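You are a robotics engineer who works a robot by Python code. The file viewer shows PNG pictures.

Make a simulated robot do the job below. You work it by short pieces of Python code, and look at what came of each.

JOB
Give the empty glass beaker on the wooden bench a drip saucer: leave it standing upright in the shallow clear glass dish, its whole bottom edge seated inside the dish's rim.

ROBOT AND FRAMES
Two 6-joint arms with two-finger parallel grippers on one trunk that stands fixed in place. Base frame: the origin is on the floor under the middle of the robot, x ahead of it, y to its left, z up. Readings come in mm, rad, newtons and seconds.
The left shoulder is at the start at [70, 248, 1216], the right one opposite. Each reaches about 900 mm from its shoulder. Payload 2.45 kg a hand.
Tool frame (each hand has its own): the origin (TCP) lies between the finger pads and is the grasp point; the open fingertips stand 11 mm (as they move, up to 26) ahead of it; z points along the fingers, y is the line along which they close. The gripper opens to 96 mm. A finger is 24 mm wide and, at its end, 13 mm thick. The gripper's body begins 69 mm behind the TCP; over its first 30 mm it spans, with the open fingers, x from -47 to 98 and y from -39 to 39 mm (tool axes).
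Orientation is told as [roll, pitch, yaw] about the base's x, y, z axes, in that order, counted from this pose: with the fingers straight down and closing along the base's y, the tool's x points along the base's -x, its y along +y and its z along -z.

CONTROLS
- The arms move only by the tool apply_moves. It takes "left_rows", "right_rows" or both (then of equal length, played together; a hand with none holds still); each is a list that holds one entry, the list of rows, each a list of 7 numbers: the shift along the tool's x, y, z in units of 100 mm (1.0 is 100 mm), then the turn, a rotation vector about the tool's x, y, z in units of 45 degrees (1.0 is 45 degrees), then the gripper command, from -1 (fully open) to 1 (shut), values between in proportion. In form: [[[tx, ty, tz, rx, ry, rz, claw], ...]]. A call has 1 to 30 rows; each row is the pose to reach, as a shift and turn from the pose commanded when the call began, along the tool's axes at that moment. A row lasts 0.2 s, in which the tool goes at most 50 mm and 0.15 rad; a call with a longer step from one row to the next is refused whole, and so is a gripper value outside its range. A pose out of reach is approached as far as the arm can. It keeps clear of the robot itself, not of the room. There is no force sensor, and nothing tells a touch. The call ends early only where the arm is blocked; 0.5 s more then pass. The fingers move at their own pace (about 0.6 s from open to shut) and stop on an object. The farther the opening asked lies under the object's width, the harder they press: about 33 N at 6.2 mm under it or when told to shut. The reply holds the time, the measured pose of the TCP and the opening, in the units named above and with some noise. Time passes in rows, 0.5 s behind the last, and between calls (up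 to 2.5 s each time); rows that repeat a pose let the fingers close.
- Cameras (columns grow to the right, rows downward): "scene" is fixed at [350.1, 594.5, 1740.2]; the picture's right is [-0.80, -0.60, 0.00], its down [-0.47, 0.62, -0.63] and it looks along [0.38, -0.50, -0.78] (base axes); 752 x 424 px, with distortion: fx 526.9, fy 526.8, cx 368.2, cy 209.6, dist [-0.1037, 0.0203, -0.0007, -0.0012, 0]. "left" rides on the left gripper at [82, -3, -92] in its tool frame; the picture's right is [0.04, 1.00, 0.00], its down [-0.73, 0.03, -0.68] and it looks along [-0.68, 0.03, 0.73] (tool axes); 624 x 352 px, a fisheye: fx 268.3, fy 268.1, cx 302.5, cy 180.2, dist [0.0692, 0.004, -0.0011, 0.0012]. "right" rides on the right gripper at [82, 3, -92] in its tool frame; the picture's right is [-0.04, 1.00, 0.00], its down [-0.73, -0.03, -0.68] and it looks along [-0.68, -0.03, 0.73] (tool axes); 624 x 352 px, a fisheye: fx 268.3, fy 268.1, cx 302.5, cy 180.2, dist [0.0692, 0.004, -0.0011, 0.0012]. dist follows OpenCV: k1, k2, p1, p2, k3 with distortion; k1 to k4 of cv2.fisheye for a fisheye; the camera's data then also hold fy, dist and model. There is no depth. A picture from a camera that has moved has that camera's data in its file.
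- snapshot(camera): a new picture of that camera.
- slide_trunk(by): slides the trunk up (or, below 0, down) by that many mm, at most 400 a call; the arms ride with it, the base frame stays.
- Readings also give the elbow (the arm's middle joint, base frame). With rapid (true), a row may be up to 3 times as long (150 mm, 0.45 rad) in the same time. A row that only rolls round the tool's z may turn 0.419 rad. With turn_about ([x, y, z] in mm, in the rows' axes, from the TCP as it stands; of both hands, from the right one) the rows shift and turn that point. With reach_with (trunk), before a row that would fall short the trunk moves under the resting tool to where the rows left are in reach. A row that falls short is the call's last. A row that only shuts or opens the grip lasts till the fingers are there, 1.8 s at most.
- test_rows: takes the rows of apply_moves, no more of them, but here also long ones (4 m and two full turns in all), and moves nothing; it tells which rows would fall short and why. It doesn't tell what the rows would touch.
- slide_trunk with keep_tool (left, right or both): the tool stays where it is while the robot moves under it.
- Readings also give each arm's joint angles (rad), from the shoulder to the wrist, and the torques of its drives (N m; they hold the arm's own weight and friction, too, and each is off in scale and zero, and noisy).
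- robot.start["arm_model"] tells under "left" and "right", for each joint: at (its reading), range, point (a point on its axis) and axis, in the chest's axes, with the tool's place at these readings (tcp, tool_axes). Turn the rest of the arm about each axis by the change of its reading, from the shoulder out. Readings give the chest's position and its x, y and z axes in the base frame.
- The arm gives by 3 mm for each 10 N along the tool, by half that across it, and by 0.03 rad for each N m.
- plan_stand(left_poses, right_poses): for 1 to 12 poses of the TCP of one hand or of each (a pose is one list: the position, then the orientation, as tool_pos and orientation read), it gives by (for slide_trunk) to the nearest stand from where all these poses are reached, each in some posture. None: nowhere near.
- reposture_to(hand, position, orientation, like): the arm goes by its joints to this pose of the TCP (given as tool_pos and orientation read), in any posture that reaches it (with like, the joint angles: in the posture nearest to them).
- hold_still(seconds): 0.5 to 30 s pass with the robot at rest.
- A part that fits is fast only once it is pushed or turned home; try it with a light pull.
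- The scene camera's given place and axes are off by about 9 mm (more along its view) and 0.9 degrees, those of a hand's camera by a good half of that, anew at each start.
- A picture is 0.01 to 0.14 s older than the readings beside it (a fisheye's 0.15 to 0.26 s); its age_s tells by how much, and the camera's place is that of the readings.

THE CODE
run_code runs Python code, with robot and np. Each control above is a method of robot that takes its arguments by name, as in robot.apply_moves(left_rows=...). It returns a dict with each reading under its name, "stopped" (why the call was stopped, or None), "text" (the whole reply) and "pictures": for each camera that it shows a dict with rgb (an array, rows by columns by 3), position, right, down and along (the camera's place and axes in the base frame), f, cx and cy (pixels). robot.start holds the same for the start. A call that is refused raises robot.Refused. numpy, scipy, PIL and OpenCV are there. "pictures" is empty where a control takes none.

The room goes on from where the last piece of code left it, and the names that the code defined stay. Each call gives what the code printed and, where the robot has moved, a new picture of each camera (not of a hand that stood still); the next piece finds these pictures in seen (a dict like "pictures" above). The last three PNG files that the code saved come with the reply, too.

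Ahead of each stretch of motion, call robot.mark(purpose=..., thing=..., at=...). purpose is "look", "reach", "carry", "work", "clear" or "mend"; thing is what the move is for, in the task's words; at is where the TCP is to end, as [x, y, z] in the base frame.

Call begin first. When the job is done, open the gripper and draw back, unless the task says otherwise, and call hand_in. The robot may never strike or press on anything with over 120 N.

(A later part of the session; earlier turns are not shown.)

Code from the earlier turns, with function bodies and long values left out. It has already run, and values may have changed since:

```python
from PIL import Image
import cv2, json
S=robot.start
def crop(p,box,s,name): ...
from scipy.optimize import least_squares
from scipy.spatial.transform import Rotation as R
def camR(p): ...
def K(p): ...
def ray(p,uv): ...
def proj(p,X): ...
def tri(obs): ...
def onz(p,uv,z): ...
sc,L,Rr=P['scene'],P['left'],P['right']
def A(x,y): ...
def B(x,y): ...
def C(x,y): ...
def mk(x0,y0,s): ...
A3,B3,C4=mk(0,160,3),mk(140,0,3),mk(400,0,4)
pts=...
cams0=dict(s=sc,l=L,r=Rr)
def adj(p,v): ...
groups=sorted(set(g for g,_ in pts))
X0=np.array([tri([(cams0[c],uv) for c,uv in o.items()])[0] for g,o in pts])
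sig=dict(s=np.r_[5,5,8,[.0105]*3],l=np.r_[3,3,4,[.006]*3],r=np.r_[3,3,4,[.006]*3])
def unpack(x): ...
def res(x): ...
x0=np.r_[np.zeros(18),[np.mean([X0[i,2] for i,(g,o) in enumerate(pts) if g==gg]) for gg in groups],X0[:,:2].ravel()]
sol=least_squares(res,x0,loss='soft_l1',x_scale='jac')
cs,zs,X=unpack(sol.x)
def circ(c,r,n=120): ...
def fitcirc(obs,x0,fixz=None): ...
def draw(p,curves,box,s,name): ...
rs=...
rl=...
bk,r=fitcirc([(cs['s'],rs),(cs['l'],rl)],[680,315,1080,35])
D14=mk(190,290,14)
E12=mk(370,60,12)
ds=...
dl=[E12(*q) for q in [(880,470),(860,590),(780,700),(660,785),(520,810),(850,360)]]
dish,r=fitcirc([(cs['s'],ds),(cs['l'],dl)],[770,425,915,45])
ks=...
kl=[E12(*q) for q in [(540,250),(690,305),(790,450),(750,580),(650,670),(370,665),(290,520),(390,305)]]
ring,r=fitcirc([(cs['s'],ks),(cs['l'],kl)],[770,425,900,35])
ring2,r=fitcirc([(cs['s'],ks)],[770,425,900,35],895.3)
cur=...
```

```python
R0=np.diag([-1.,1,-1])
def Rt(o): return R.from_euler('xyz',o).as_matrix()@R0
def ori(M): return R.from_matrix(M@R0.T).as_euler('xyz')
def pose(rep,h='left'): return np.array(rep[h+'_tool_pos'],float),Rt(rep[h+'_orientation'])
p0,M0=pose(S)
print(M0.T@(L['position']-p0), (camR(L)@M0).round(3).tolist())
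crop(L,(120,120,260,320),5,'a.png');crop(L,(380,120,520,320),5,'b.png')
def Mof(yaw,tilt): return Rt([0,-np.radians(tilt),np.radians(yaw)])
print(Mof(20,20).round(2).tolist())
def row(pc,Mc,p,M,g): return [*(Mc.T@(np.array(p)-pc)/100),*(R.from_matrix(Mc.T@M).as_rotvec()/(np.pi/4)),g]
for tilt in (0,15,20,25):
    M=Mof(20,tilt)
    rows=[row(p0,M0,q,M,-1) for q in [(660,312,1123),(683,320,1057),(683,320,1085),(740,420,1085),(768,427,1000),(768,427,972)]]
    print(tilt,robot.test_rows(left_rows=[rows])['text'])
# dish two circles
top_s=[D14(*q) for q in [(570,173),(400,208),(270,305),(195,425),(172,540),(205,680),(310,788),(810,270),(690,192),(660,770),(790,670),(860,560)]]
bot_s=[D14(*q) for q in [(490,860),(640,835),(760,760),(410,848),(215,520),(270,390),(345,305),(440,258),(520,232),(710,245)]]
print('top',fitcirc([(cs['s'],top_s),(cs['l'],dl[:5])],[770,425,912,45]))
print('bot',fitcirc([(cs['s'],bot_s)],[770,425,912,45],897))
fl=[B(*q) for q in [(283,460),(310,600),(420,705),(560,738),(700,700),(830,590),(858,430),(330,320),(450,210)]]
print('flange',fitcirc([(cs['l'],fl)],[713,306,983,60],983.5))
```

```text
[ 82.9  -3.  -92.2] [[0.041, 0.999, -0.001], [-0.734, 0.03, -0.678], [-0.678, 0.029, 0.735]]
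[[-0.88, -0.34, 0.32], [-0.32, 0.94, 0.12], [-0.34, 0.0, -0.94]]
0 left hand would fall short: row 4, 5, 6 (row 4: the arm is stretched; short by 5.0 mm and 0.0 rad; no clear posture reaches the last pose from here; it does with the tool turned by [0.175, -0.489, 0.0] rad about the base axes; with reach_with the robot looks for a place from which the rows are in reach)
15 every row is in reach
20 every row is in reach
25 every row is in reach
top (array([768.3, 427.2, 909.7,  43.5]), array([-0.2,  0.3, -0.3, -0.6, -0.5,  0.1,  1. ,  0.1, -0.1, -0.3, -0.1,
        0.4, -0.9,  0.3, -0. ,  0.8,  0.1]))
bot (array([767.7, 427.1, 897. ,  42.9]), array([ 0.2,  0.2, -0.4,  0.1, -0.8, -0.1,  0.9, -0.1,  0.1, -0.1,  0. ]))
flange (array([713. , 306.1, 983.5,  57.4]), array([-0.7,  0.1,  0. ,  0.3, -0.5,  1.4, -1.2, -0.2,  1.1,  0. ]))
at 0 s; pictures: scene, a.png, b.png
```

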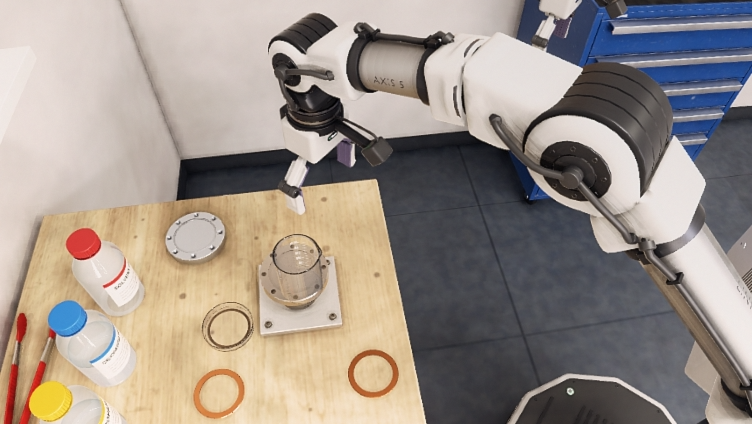

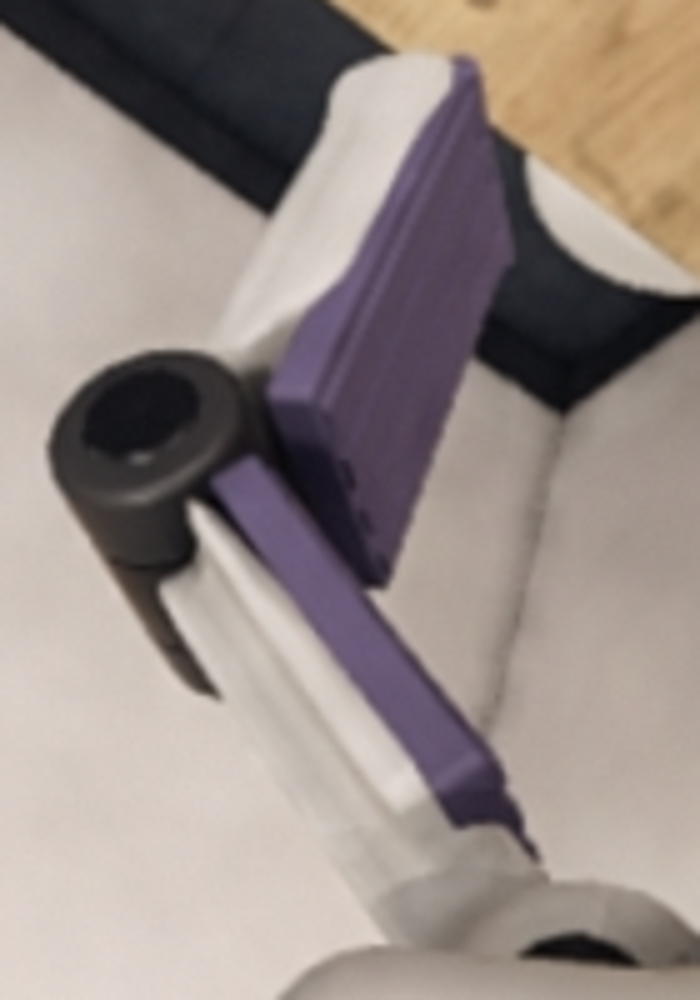

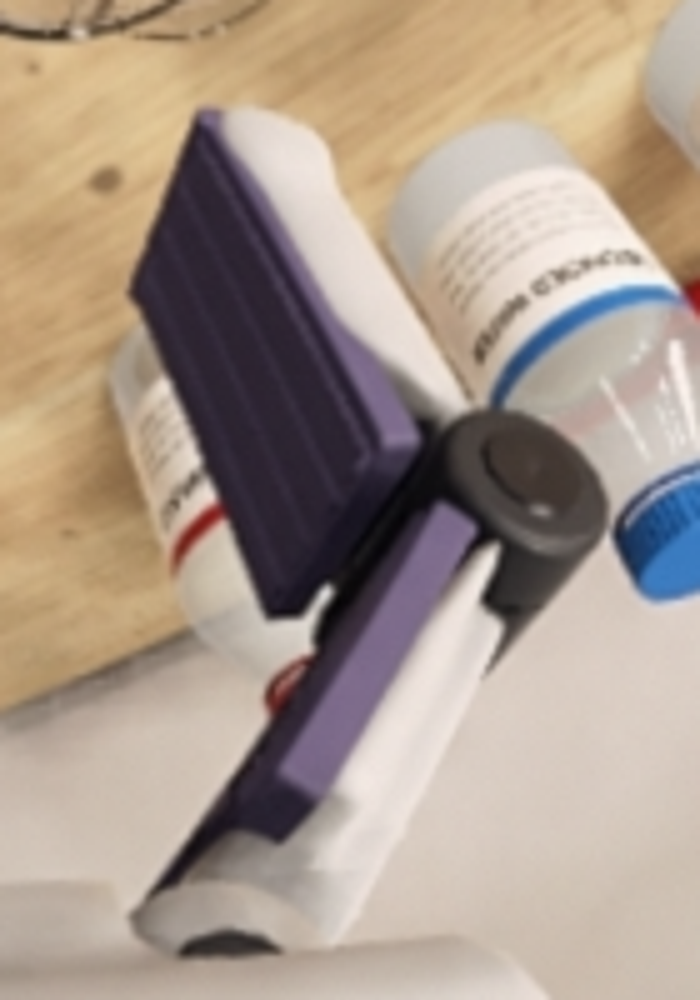

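```python
Fa,Fb=mk(120,120,5),mk(380,120,5)
def intool(p,pp,M):
    q=dict(p); q['position']=M.T@(p['position']-pp); q['right'],q['down'],q['along']=camR(p)@M; return q
def ony(p,uv,y):
    d=ray(p,uv);return p['position']+d*((y-p['position'][1])/d[:,1])[:,None]
fm=[Fa(475,60),Fa(514,260),Fa(330,410),Fa(387,585)]
fp=[Fb(197,112),Fb(131,293),Fb(378,452),Fb(269,616)]
for nm,c in (('raw',L),('adj',cs['l'])):
    t=intool(c,p0,M0); print(nm,t['position']); print(ony(t,fm,-48.1)); print(ony(t,fp,48.1))
```

```text
raw [ 82.9  -3.  -92.2]
[[  4.1 -48.1  30.6]
 [-25.2 -48.1  30.7]
 [  3.  -48.1 -20.8]
 [-19.1 -48.1 -22.8]]
[[ 25.   48.1  -3.8]
 [  4.8  48.1  -4.1]
 [ 25.2  48.1 -41.5]
 [  6.7  48.1 -41.3]]
adj [ 78.4  -6.4 -93.6]
[[  7.2 -48.1  18.3]
 [-19.8 -48.1  18.9]
 [  5.2 -48.1 -27.8]
 [-15.4 -48.1 -29.3]]
[[ 16.9  48.1   2.5]
 [ -4.7  48.1   2.1]
 [ 17.3  48.1 -38.5]
 [ -2.4  48.1 -38.2]]
at 0 s; pictures: none, as the robot has not moved
```

```python
crop(Rr,(110,130,250,330),5,'a.png');crop(Rr,(360,125,500,325),5,'b.png');crop(sc,(265,130,375,225),9,'c.png')
def padpts(w1,w2,z1,z2,h=48.1):
    return np.array([[w1,-h,z1],[-w1,-h,z1],[w2,-h,z2],[-w2,-h,z2],[w1,h,z1],[-w1,h,z1],[w2,h,z2],[-w2,h,z2]])
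fuv=np.array(fm+fp)
def f(x):
    t=intool(adj(L,x[:6]),p0,M0)
    return np.r_[((proj(t,padpts(*x[6:]))-fuv)/.7).ravel(),x[:6]/sig['l'],(x[8]-10.5)/.7,(x[6]-11.5)/1]
s=least_squares(f,np.r_[np.zeros(6),11,11,11,-33],x_scale='jac');print(s.x[:3],np.degrees(s.x[3:6]).round(2).tolist(),s.x[6:],s.fun)
```

```text
[-7.8  4.1  5. ] [-0.55, 0.01, 0.43] [ 11.7  10.3  10.5 -31.8] [-0.3  0.3 -1.1 -0.9 -1.   0.4  2.1  0.7  1.7 -0.9  0.8 -0.2 -1.8  0.3
 -0.4 -0.1 -2.6  1.4  1.2 -1.6  0.   1.2  0.1  0.2]
at 0 s; pictures: a.png, b.png, c.png
```

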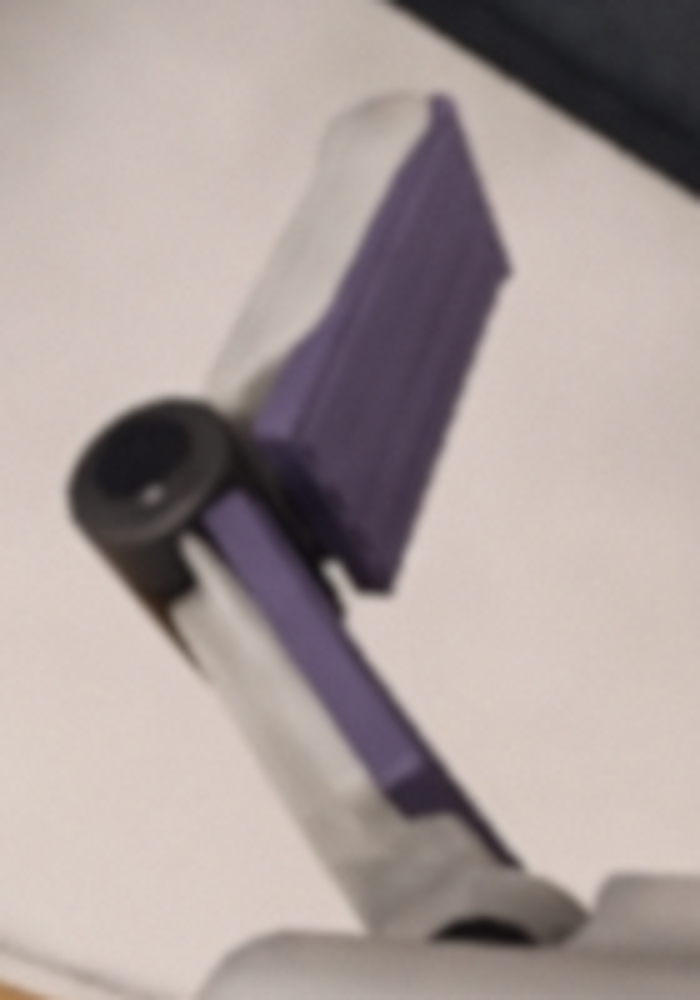

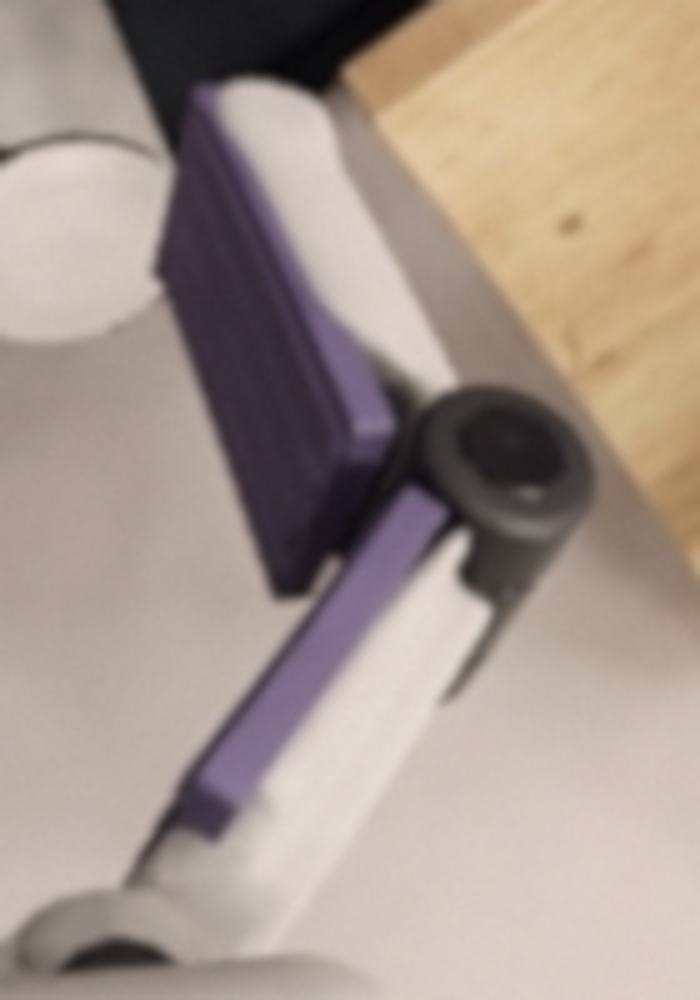

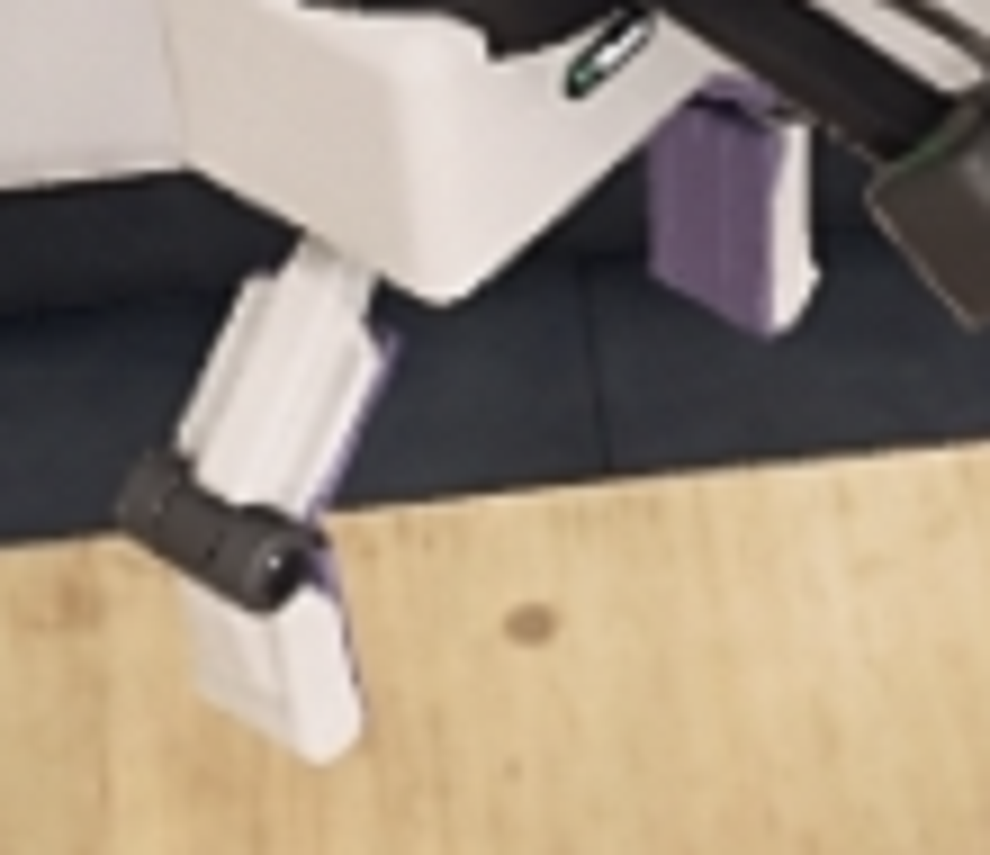

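```python
Ga,Gb,H9=mk(110,130,5),mk(360,125,5),mk(265,130,9)
fuvR=np.array([Ga(448,95),Ga(513,270),Ga(312,440),Ga(390,594),Gb(196,86),Gb(154,272),Gb(352,440),Gb(276,598)])
pr0,Mr0=pose(S,'right')
views=dict(s=(sc,'s'),l=(L,'l'),r=(Rr,'r'))
spad=[((0,H9(768,338))),((1,H9(652,272)))]
def bundle():
    groups=sorted(set(g for g,_ in pts)); vn=[v for v in views if v!='s']
    X0=np.array([tri([(views[c][0],uv) for c,uv in o.items()])[0] for g,o in pts])
    ng=len(groups); nv=len(vn); o1=22+6*nv
    def unpack(x):
        he={c:x[6*i:6*i+6] for i,c in enumerate('slr')}
        cs={}
        for v,(p,c) in views.items():
            cs[v]=adj(p,he[c])
            if v in vn: j=22+6*vn.index(v); cs[v]=adj(cs[v],x[j:j+6])
        zs=dict(zip(groups,x[o1:o1+ng])); XY=x[o1+ng:].reshape(-1,2)
        return he,cs,zs,np.array([[*XY[i],zs[g]] for i,(g,o) in enumerate(pts)])
    def res(x):
        he,cs,zs,X=unpack(x); r=[he[c]/sig[c] for c in 'slr']
        r.append(x[22:o1]/np.tile([.5,.5,.5,.002,.002,.002],nv))
        pp=padpts(*x[18:22]); r.append([(x[20]-10.5)/.7,(x[18]-11.5)/1])
        r.append(((proj(intool(adj(L,he['l']),p0,M0),pp)-fuv)/.7).ravel())
        r.append(((proj(intool(adj(Rr,he['r']),pr0,Mr0),pp)-fuvR)/.7).ravel())
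        for i,uv in spad: r.append((proj(cs['s'],p0+M0@pp[i])[0]-uv)/.8)
        for v in views:
            idx=[i for i,(g,o) in enumerate(pts) if v in o]
            w=np.array([1.5 if pts[i][0]=='cap' else .5 for i in idx])
            r.append(((proj(cs[v],X[idx])-np.array([pts[i][1][v] for i in idx]))/w[:,None]).ravel())
        return np.concatenate(r)
    x0=np.r_[np.zeros(18),11.5,10.5,10.5,-32,np.zeros(6*nv),[np.mean([X0[i,2] for i,(g,o) in enumerate(pts) if g==gg]) for gg in groups],X0[:,:2].ravel()]
    sol=least_squares(res,x0,loss='soft_l1',f_scale=2,x_scale='jac')
    he,cs,zs,X=unpack(sol.x)
    for c in 'slr': print(c,he[c][:3],np.degrees(he[c][3:]).round(2).tolist())
    print('pad',sol.x[18:22],{k:round(float(v),1) for k,v in zs.items()},'rms',np.sqrt(np.mean(sol.fun**2)).round(2),'max',np.abs(sol.fun).max().round(1))
    return he,cs,zs,X
he,cs,zs,X=bundle()
bk,r=fitcirc([(cs['s'],rs),(cs['l'],rl)],[680,315,1080,35]);print('beaker rim',bk,r)
dish,r=fitcirc([(cs['s'],top_s),(cs['l'],dl[:5])],[770,425,912,45]);print('dish',dish)
ring,r=fitcirc([(cs['s'],ks),(cs['l'],kl)],[770,425,900,35]);print('ring',ring)
```

```text
s [1.5 8.8 3.1] [0.97, -0.66, -0.21]
l [-7.6  4.2  4.7] [-0.54, 0.09, 0.41]
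r [ 2.9 -1.3 -1.2] [0.17, 0.03, -0.04]
pad [ 11.8  10.3  10.4 -31.9] {'b': 896.2, 'cap': 1074.8, 'g': 897.1, 'h': 984.4, 'scr': 911.1} rms 0.67 max 2.5
beaker rim [ 683.7  315.6 1079.6   34.3] [ 0.6  0.2 -1.2 -1.5 -1.   0.1  0.8  0.7  0.7 -1.5  0.1 -0.2 -0.5 -1.2
 -0.7  0.3  1.4  1.1  0.6 -0.3 -0.6  0.2  0.3]
dish [768.7 422.6 910.8  43.2]
ring [768.9 422.7 897.1  35.2]
at 0 s; pictures: none, as the robot has not moved
```

```python
from scipy.spatial.transform import Slerp
Mg=Mof(20,20)
cmd=dict(p=p0.copy(),M=M0.copy(),g=-1.)
def gcmd(gap): return 1-2*gap/96.
def send(ps,Ms,gs):
    rows=[row(cmd['p'],cmd['M'],p,M,float(g)) for p,M,g in zip(ps,Ms,gs)]
    rep=robot.apply_moves(left_rows=[[list(map(float,r)) for r in rows]])
    cmd.update(p=np.array(ps[-1],float),M=Ms[-1],g=gs[-1])
    print(rep['stopped'],rep['time'],rep['left_tool_pos'],np.degrees(rep['left_orientation']),rep['left_finger_gap'],rep['left_joint torques'],'aim',cmd['p'])
    return rep
def ease(n): t=np.arange(1,n+1)/n; return t*t*(3-2*t)
def line(p,M,n,g=None):
    e=ease(n); sl=Slerp([0,1],R.from_matrix([cmd['M'],M]))
    return [cmd['p']+(np.array(p)-cmd['p'])*t for t in e],[sl(t).as_matrix() for t in e],[cmd['g'] if g is None else g]*n
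G=np.array([bk[0],bk[1],bk[2]-21])
pre=G-60*Mg[:,2]
robot.mark(purpose='reach',thing='empty glass beaker',at=G.round(0).tolist())
r1=send(*line(pre,Mg,7))
```

```text
None 2.4 [662.2, 308.6, 1115.3] [ -0.1 -20.1  19.9] 96.2 [26.33, -1.43, -0.03, -5.65, 0.18, 0.24, -0.16] aim [ 664.5  308.5 1115. ]
at 2 s; pictures: scene, left
```

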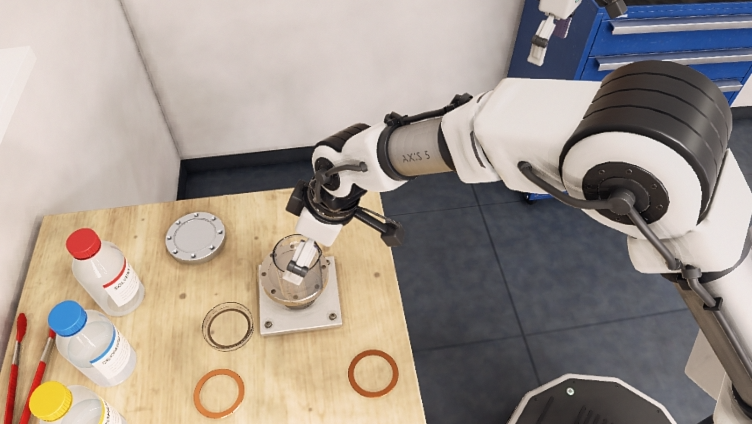

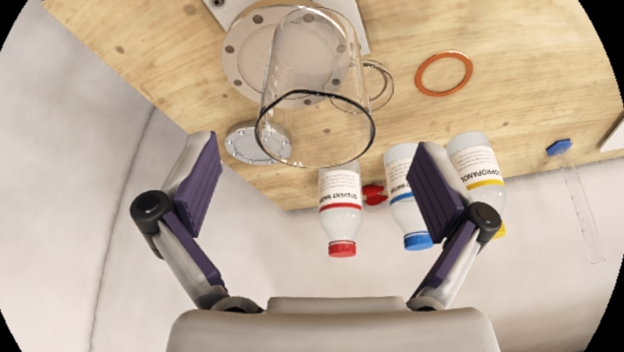

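```python
L1raw=seen['left']; L1=adj(L1raw,he['l']); print(L1raw['position'],r1['pictures']['left']['position'])
cur=[circ(bk,bk[3]),circ([bk[0],bk[1],zs['h']],bk[3]),circ(dish,dish[3]),circ(ring,ring[3]),X]
draw(L1,cur,(200,0,420,180),6,'a.png')
draw(L1,[X],(180,0,500,230),4,'b.png')
for i,(g,o) in enumerate(pts): print(i,g,X[i],((proj(L1,X[i])[0]-(180,0)+.5)*4-.5))
```

```text
Traceback (most recent call last):
  File "code11", line 2, in <module>
    L1raw=seen['left']; L1=adj(L1raw,he['l']); print(L1raw['position'],r1['pictures']['left']['position'])
                                                                       ~~~~~~~~~~~~~~^^^^^^^^
KeyError: 'left'
at 2 s; pictures: none, as the robot has not moved
```

```python
print(L1raw['position'],L1raw['age_s'])
cur=[circ(bk,bk[3]),circ([bk[0],bk[1],zs['h']],bk[3]),circ(dish,dish[3]),circ(ring,ring[3]),X]
draw(L1,cur,(200,0,420,180),6,'a.png')
draw(L1,[X],(100,0,500,230),4,'b.png')
for i,(g,o) in enumerate(pts): print(i,g,X[i],((proj(L1,X[i])[0]-(100,0)+.5)*4-.5))
```

```text
[ 561.2  267.5 1173.1] 0.215
0 scr [712.7 223.5 911.1] [473.9  -0.2]
1 scr [635.3 302.3 911.1] [ 893.5 -181.1]
2 b [740.3 193.1 896.2] [364.2  37. ]
3 b [863.7 255.5 896.2] [504.7 382.5]
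4 b [881.5 429.1 896.2] [915.3 525.4]
5 b [835.9 389.3 896.2] [874.6 429.2]
6 b [766.3  -6.6 896.2] [-230.9   15.2]
7 b [1255.6  483.2  896.2] [745.2 844.1]
8 b [820.2 101.9 896.2] [ 84.3 196.8]
9 b [628.1 182.3 896.2] [ 387.8 -392.7]
10 b [1057.2  398.1  896.2] [715.3 697.6]
11 b [1079.3  360.9  896.2] [638.4 701.9]
12 g [699.1 513.9 897.1] [1380.4  298.1]
13 h [678.4 267.1 984.4] [637.3  73.5]
14 h [713.8 252.9 984.4] [527.1 196.6]
15 h [748.5 266.7 984.4] [556.8 328.7]
16 h [763.3 301.7 984.4] [681.6 407.5]
17 h [747.9 337.1 984.4] [836.3 406.2]
18 h [713.7 351.  984.4] [950.8 328.7]
19 cap [ 876.3  589.  1074.8] [1280.   982.1]
20 cap [ 793.5  674.6 1074.8] [1567.9  940.4]
21 cap [ 966.6  497.1 1074.8] [ 974.4 1014.1]
at 2 s; pictures: a.png, b.png
```

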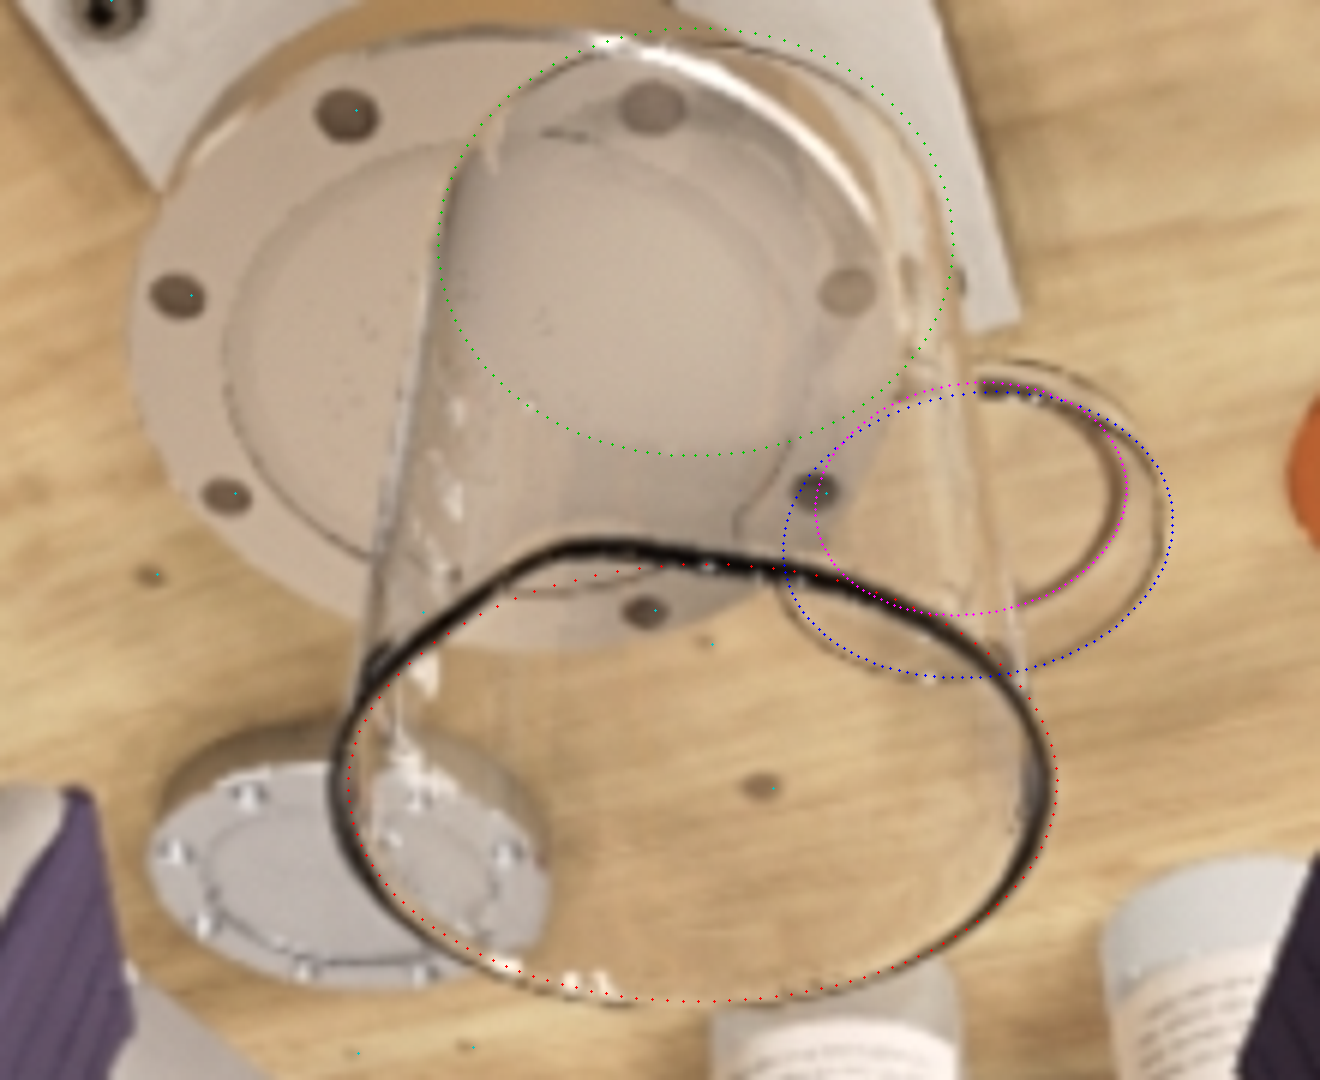

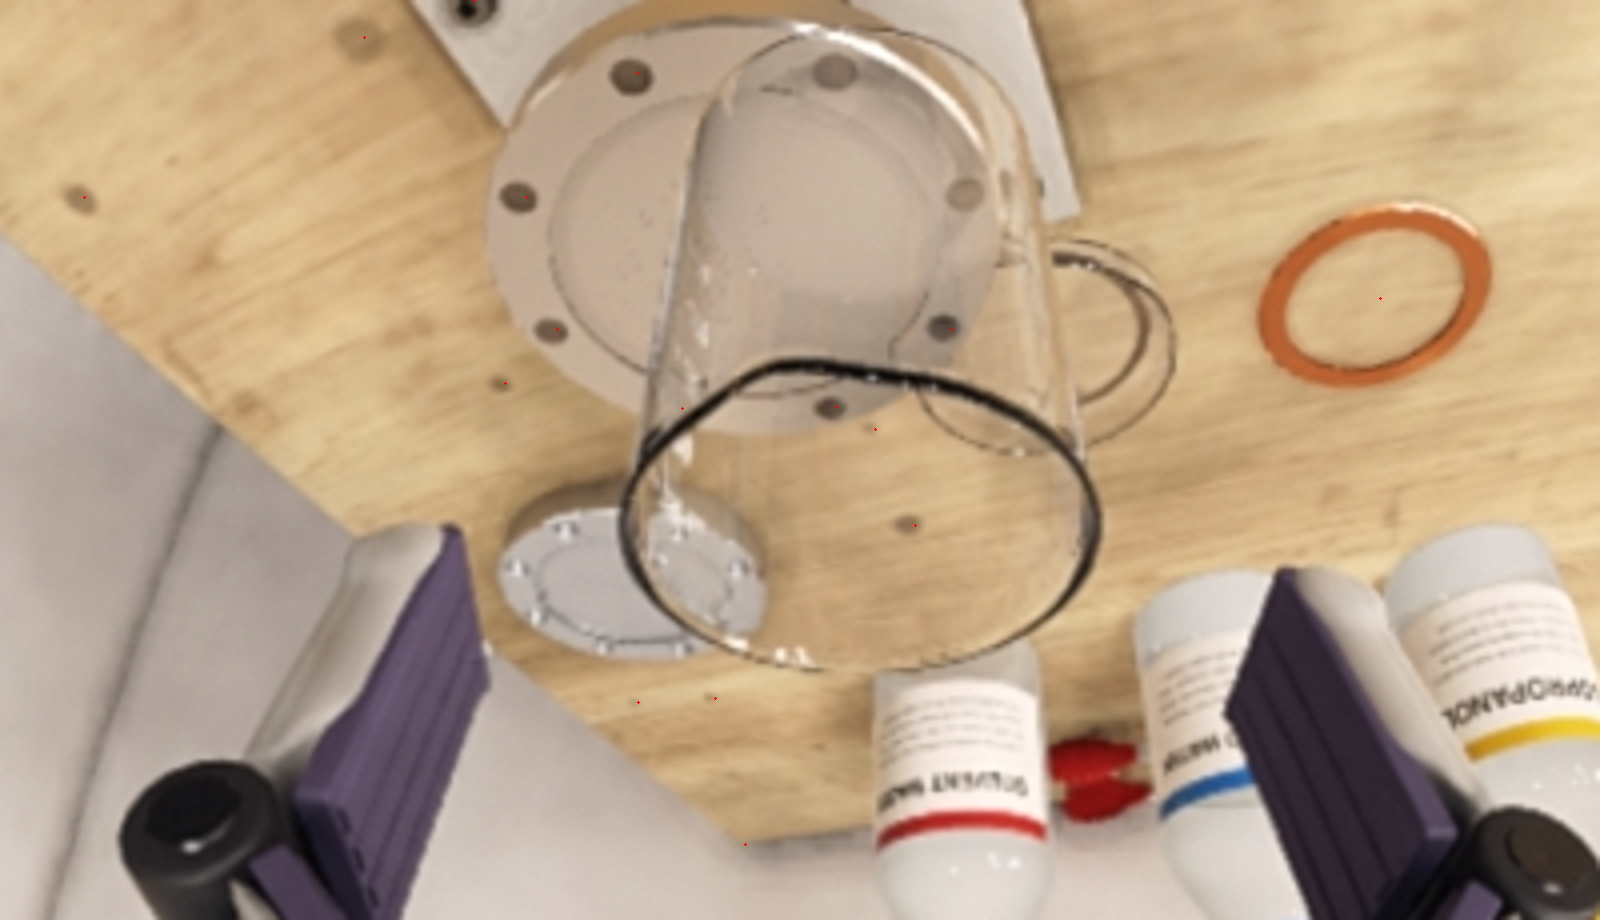

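```python
I6,J4=mk(200,0,6),mk(100,0,4)
views['l1']=(L1raw,'l')
for i,uv in {2:J4(358,38),3:I6(149,576),4:I6(761,787),5:I6(704,642),8:J4(79,199),10:J4(711,697),12:J4(1375,295),13:I6(347,116),14:I6(178,297),15:I6(226,497),17:I6(645,613),18:I6(816,492),7:J4(741,845)}.items(): pts[i][1]['l1']=uv
he,cs,zs,X=bundle()
rl1=[I6(*q) for q in [(337,780),(352,715),(375,885),(450,950),(560,992),(700,1003),(830,988),(940,945),(1015,875),(1045,785),(1020,695),(940,625),(850,590)]]
bk,r=fitcirc([(cs['s'],rs),(cs['l'],rl),(cs['l1'],rl1)],[680,315,1080,35]);print('beaker rim',bk,r)
dl1=[I6(*q) for q in [(1162,520),(1150,585),(1100,635),(1040,664),(940,679),(850,664),(795,620),(1145,460)]]
kl1=[I6(*q) for q in [(1117,490),(1100,545),(1060,582),(1025,600),(1100,435)]]
dish,r=fitcirc([(cs['s'],top_s),(cs['l'],dl[:5]),(cs['l1'],dl1)],[770,425,912,45]);print('dish',dish,r)
ring,r=fitcirc([(cs['s'],ks),(cs['l'],kl),(cs['l1'],kl1)],[770,425,900,35]);print('ring',ring)
cur=[circ(bk,bk[3]),circ([bk[0],bk[1],zs['h']],bk[3]),circ(dish,dish[3]),circ(ring,ring[3]),X]
draw(cs['l1'],cur,(200,0,420,180),6,'a.png')
```

```text
s [1.3 9.9 4.8] [0.86, -0.67, -0.26]
l [-7.6  4.1  4.7] [-0.48, 0.1, 0.38]
r [ 3.  -1.3 -1.2] [0.19, 0.06, -0.06]
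pad [ 11.8  10.3  10.3 -32. ] {'b': 896.9, 'cap': 1074.9, 'g': 897.1, 'h': 985.0, 'scr': 911.7} rms 0.65 max 2.5
beaker rim [ 683.8  315.  1080.2   34.4] [ 0.3  0.  -1.3 -1.6 -1.   0.2  0.9  0.7  0.6 -1.8 -0.1 -0.3 -0.7 -1.5
 -1.  -0.   1.1  1.   0.5 -0.4 -0.5  0.1  0.3 -0.1  0.4 -0.2  0.4  0.6
 -0.2  0.2  0.3 -0.2 -0.2  0.4  0.4 -0. ]
dish [768.7 421.5 912.2  43.1] [-0.4  0.1 -0.4 -0.6 -0.4  0.3  1.2 -0.1 -0.3 -0.2 -0.   0.4 -1.3 -0.2
 -0.6  0.3 -0.2 -0.7  0.8  0.5  0.1  0.1  1.9  1.1  0.1]
ring [769.2 421.6 897.9  35.2]
at 2 s; pictures: a.png
```

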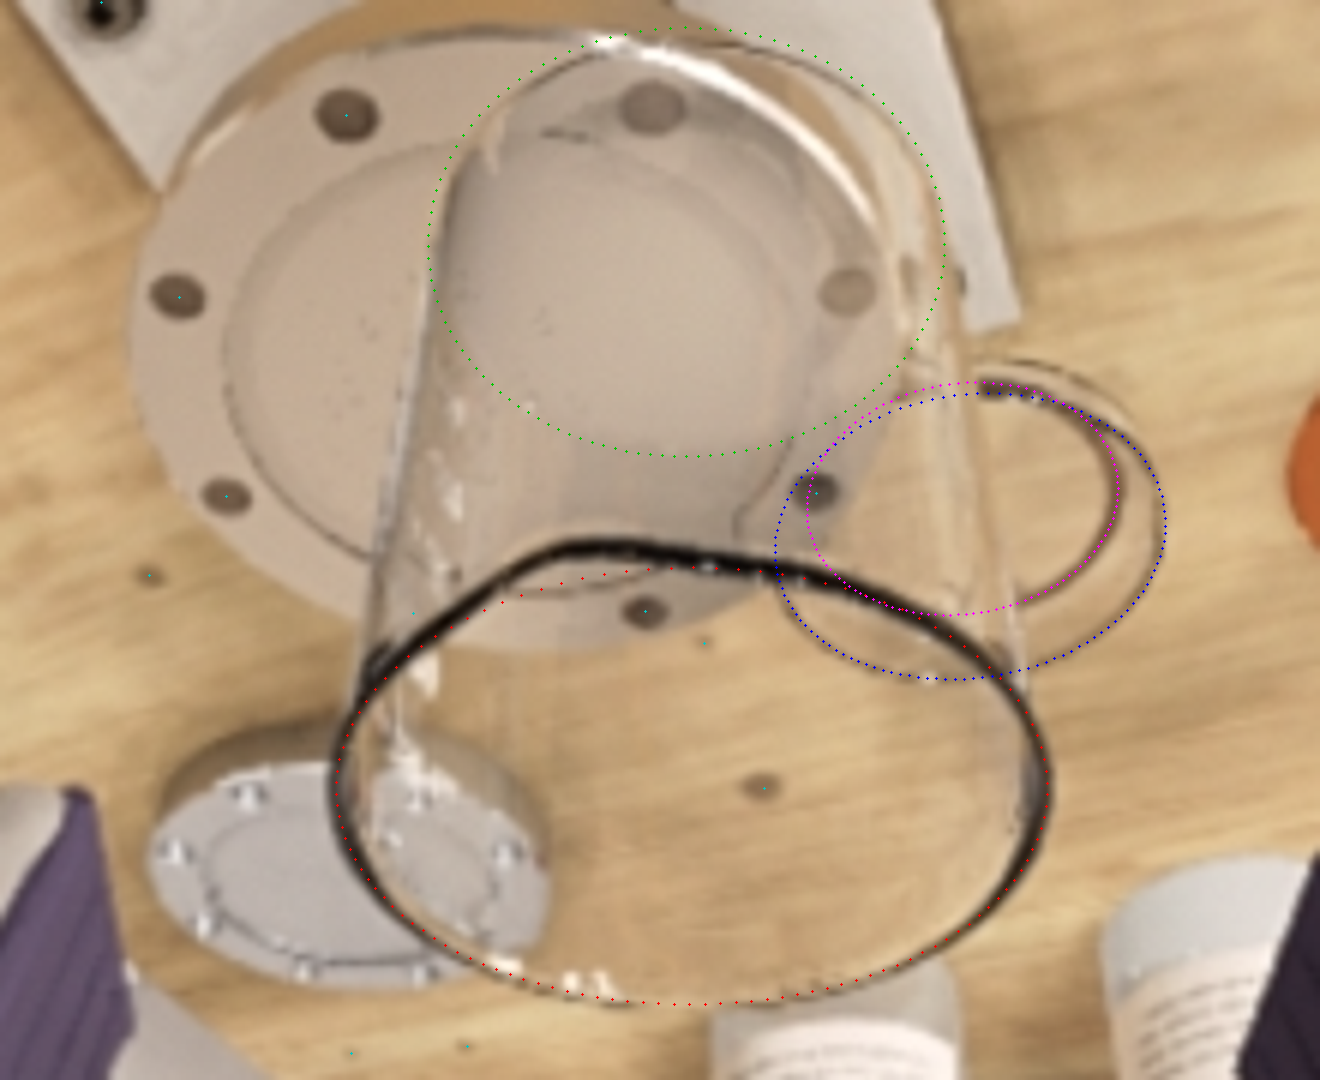

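```python
cmd['p']=np.array([662.4,308.1,1115.])
G=np.array([bk[0],bk[1],bk[2]-22])
robot.mark(purpose='reach',thing='empty glass beaker',at=G.round(0).tolist())
ps,Ms,gs=line(G,Mg,6)
gs[-1]=gcmd(88)
ps+=[G]*2;Ms+=[Mg]*2;gs+=[gcmd(74),gcmd(63.5)]
r2=send(ps,Ms,gs)
```

```text
None 4.9 [682.6, 315.7, 1059.8] [  0.1 -20.1  19.8] 69.1 [27.99, -0.55, -0.15, -5.89, 0.31, 0.09, -0.2] aim [ 683.8  315.  1058.2]
at 5 s; pictures: scene, left
```

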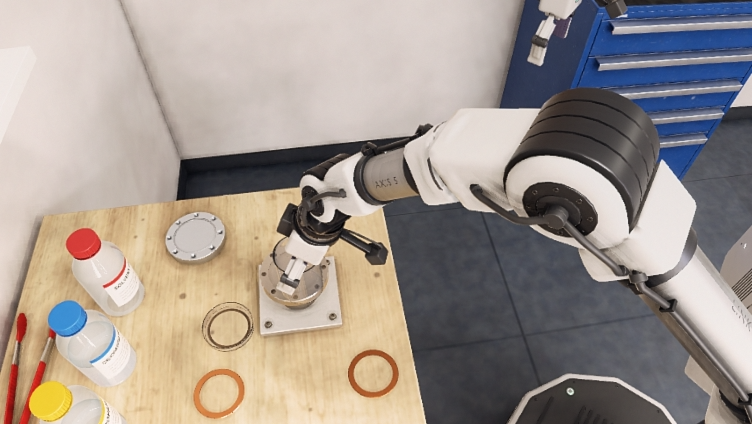

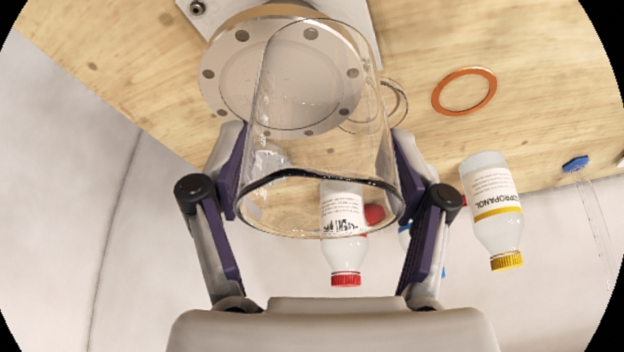

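```python
def tcp_from_cam(p):
    Mc=camR(p); Mt=(camR(L)@M0)  # cam axes in tool
    M=Mc.T@Mt; return p['position']-M@np.array([82,-3,-92.]),M
L2raw=seen['left'];L2=adj(L2raw,he['l']);print(tcp_from_cam(L2raw)[0])
cur=[circ(bk,bk[3]),circ([bk[0],bk[1],zs['h']],bk[3]),circ(dish,dish[3]),circ(ring,ring[3]),X]
draw(L2,cur,(190,0,450,260),4,'a.png')
draw(adj(seen['scene'],he['s']),cur,(220,190,400,350),6,'b.png')
```

```text
[ 683.2  314.3 1059.1]
at 5 s; pictures: a.png, b.png
```

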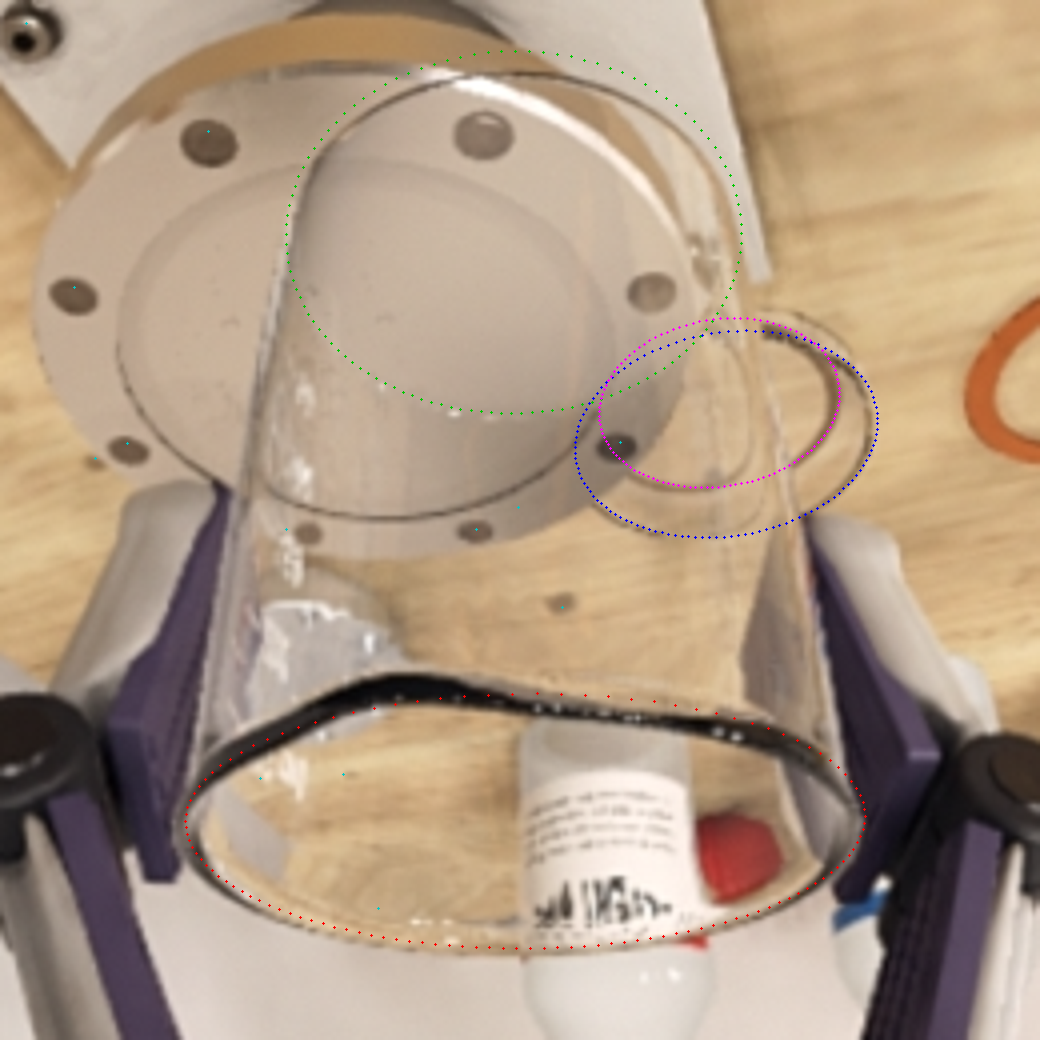

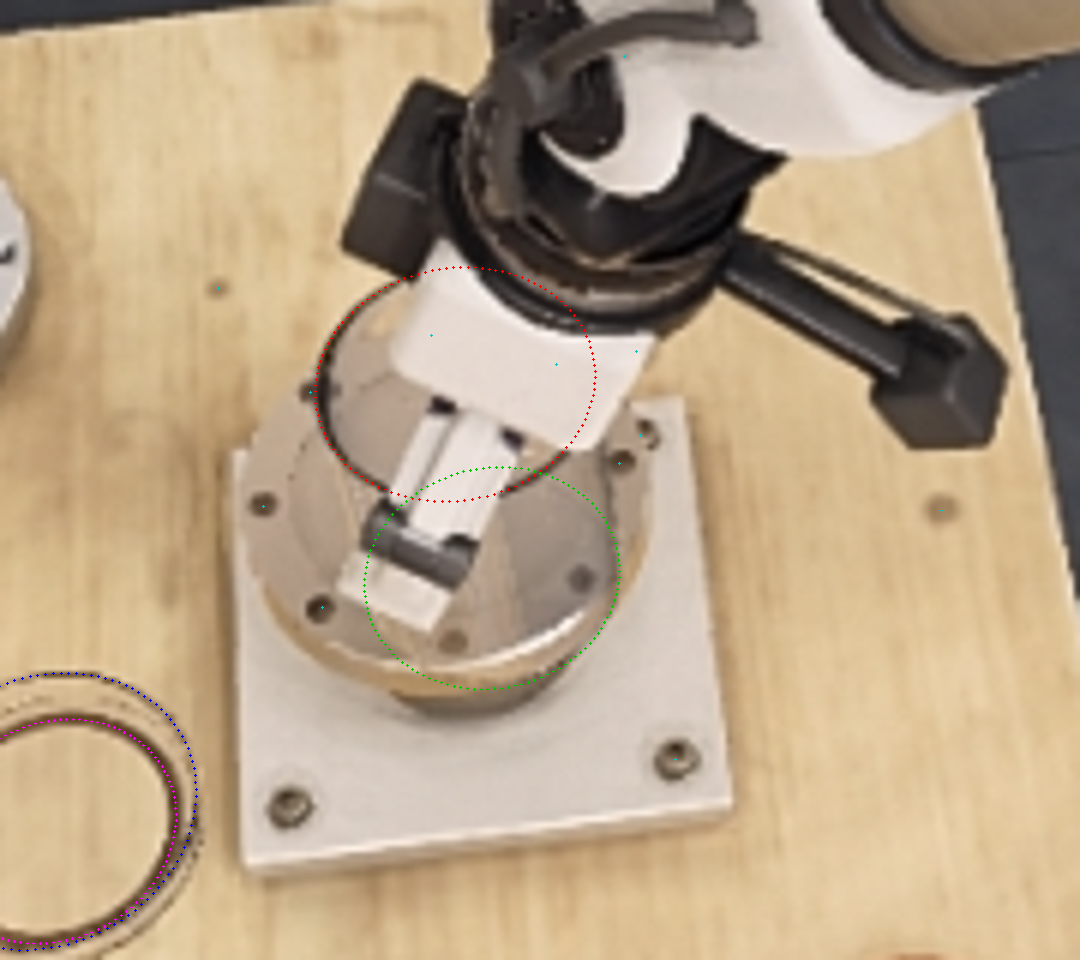

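```python
from scipy.interpolate import BSpline
def bez(ctrl,n):
    ctrl=np.array(ctrl,float);k=min(3,len(ctrl)-1);m=len(ctrl)-k
    b=BSpline(np.r_[[0]*k,np.linspace(0,1,m+1),[1]*k],ctrl,k);u=np.linspace(0,1,500);q=b(u)
    s=np.r_[0,np.cumsum(np.linalg.norm(np.diff(q,axis=0),axis=1))]
    return list(b(np.interp(ease(n)*s[-1],s,u)))
D=np.array([769.0,421.5]);above=np.r_[D,1003]
ps=bez([G,G+[0,0,22],G+[8,12,34],np.r_[D-[14,16],1092],np.r_[D,1070],above],14)
for q in ps: print(q,'bottom',round(q[2]-73.5),'gap to flange',round(np.hypot(q[0]-713.5,q[1]-302)-92.5))
robot.mark(purpose='carry',thing='empty glass beaker',at=[769,421,973])
r3=send(ps,[Mg]*len(ps),[cmd['g']]*len(ps))
```

```text
[ 683.8  315.1 1061.4] bottom 988 gap to flange -60
[ 684.4  315.9 1070.4] bottom 997 gap to flange -60
[ 688.3  321.3 1082.3] bottom 1009 gap to flange -61
[ 698.3  334.4 1088.6] bottom 1015 gap to flange -57
[ 711.   350.6 1090.8] bottom 1017 gap to flange -44
[ 725.1  368.3 1091. ] bottom 1017 gap to flange -25
[ 739.9  386.6 1089. ] bottom 1015 gap to flange -4
[ 754.4  404.2 1083.1] bottom 1010 gap to flange 18
[ 764.   415.7 1066.9] bottom 993 gap to flange 32
[ 767.4  419.6 1046.9] bottom 973 gap to flange 37
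[ 768.5  421.  1029.2] bottom 956 gap to flange 39
[ 768.9  421.4 1015.3] bottom 942 gap to flange 39
[ 769.   421.5 1006.2] bottom 933 gap to flange 39
[ 769.   421.5 1003. ] bottom 930 gap to flange 39
None 8.8 [768.7, 421.7, 1002.4] [  0.1 -20.1  20.3] 63.4 [33.05, -2.27, 0.02, -6.42, 0.25, 0.21, -0.17] aim [ 769.   421.5 1003. ]
at 9 s; pictures: scene, left
```

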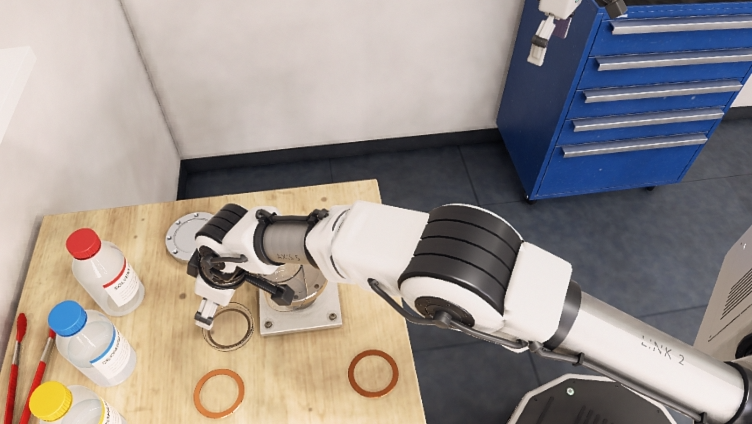

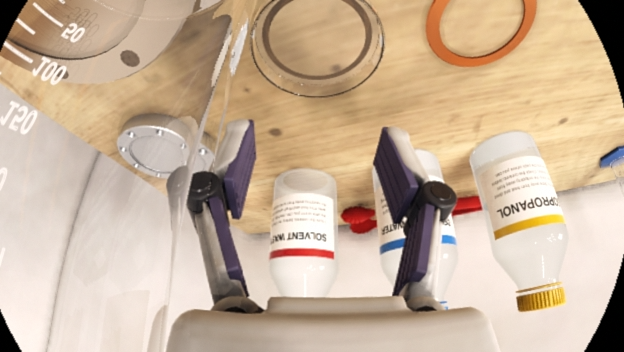

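```python
L3raw=seen['left'];L3=adj(L3raw,he['l']);S3=adj(seen['scene'],he['s']);print(tcp_from_cam(L3raw)[0],L3['position'])
print(r3['text'])
flc=np.array([713.5,302,985])
cur=[circ(bk,bk[3]),circ([bk[0],bk[1],zs['h']],bk[3]),circ(dish,dish[3]),circ(ring,ring[3]),X,circ(flc,57.4)]
draw(L3,cur,(0,0,420,352),3,'a.png')
draw(S3,cur,(180,190,380,360),6,'b.png')
crop(S3,(240,240,350,340),10,'c.png')
```

```text
[ 769.4  421.  1003.4] [ 677.   376.1 1063.3]
time: 8.8
left_tool_pos: [768.7, 421.7, 1002.4]
left_orientation: [0.002, -0.35, 0.354]
left_finger_gap: 63.4
left_joint angles: [1.972, 0.255, 0.0, 0.915, -0.208, -0.703, 0.236]
left_joint torques: [33.05, -2.27, 0.02, -6.42, 0.25, 0.21, -0.17]
left_elbow: [416.8, 341.6, 1329.8]
right_tool_pos: [564.6, -247.6, 1189.5]
right_orientation: [0.0, 0.003, -0.002]
right_finger_gap: 95.9
right_joint angles: [2.649, 0.0, 0.0, 1.618, 0.0, -1.028, 0.0]
right_joint torques: [23.08, 1.8, 1.29, -7.3, -0.3, 0.24, -0.09]
right_elbow: [276.0, -248.8, 1532.5]
left joints allow a turn about the tool's z of: [3.142, -2.793]
trunk travel left (down, up): [-700.0, 140.0]
chest position: [4.9, 0.9, 1214.1]
chest axes: [[1.0, 0.0, -0.0046], [0.0, 1.0, -0.0006], [0.0046, 0.0006, 1.0]]
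at 9 s; pictures: a.png, b.png, c.png
```

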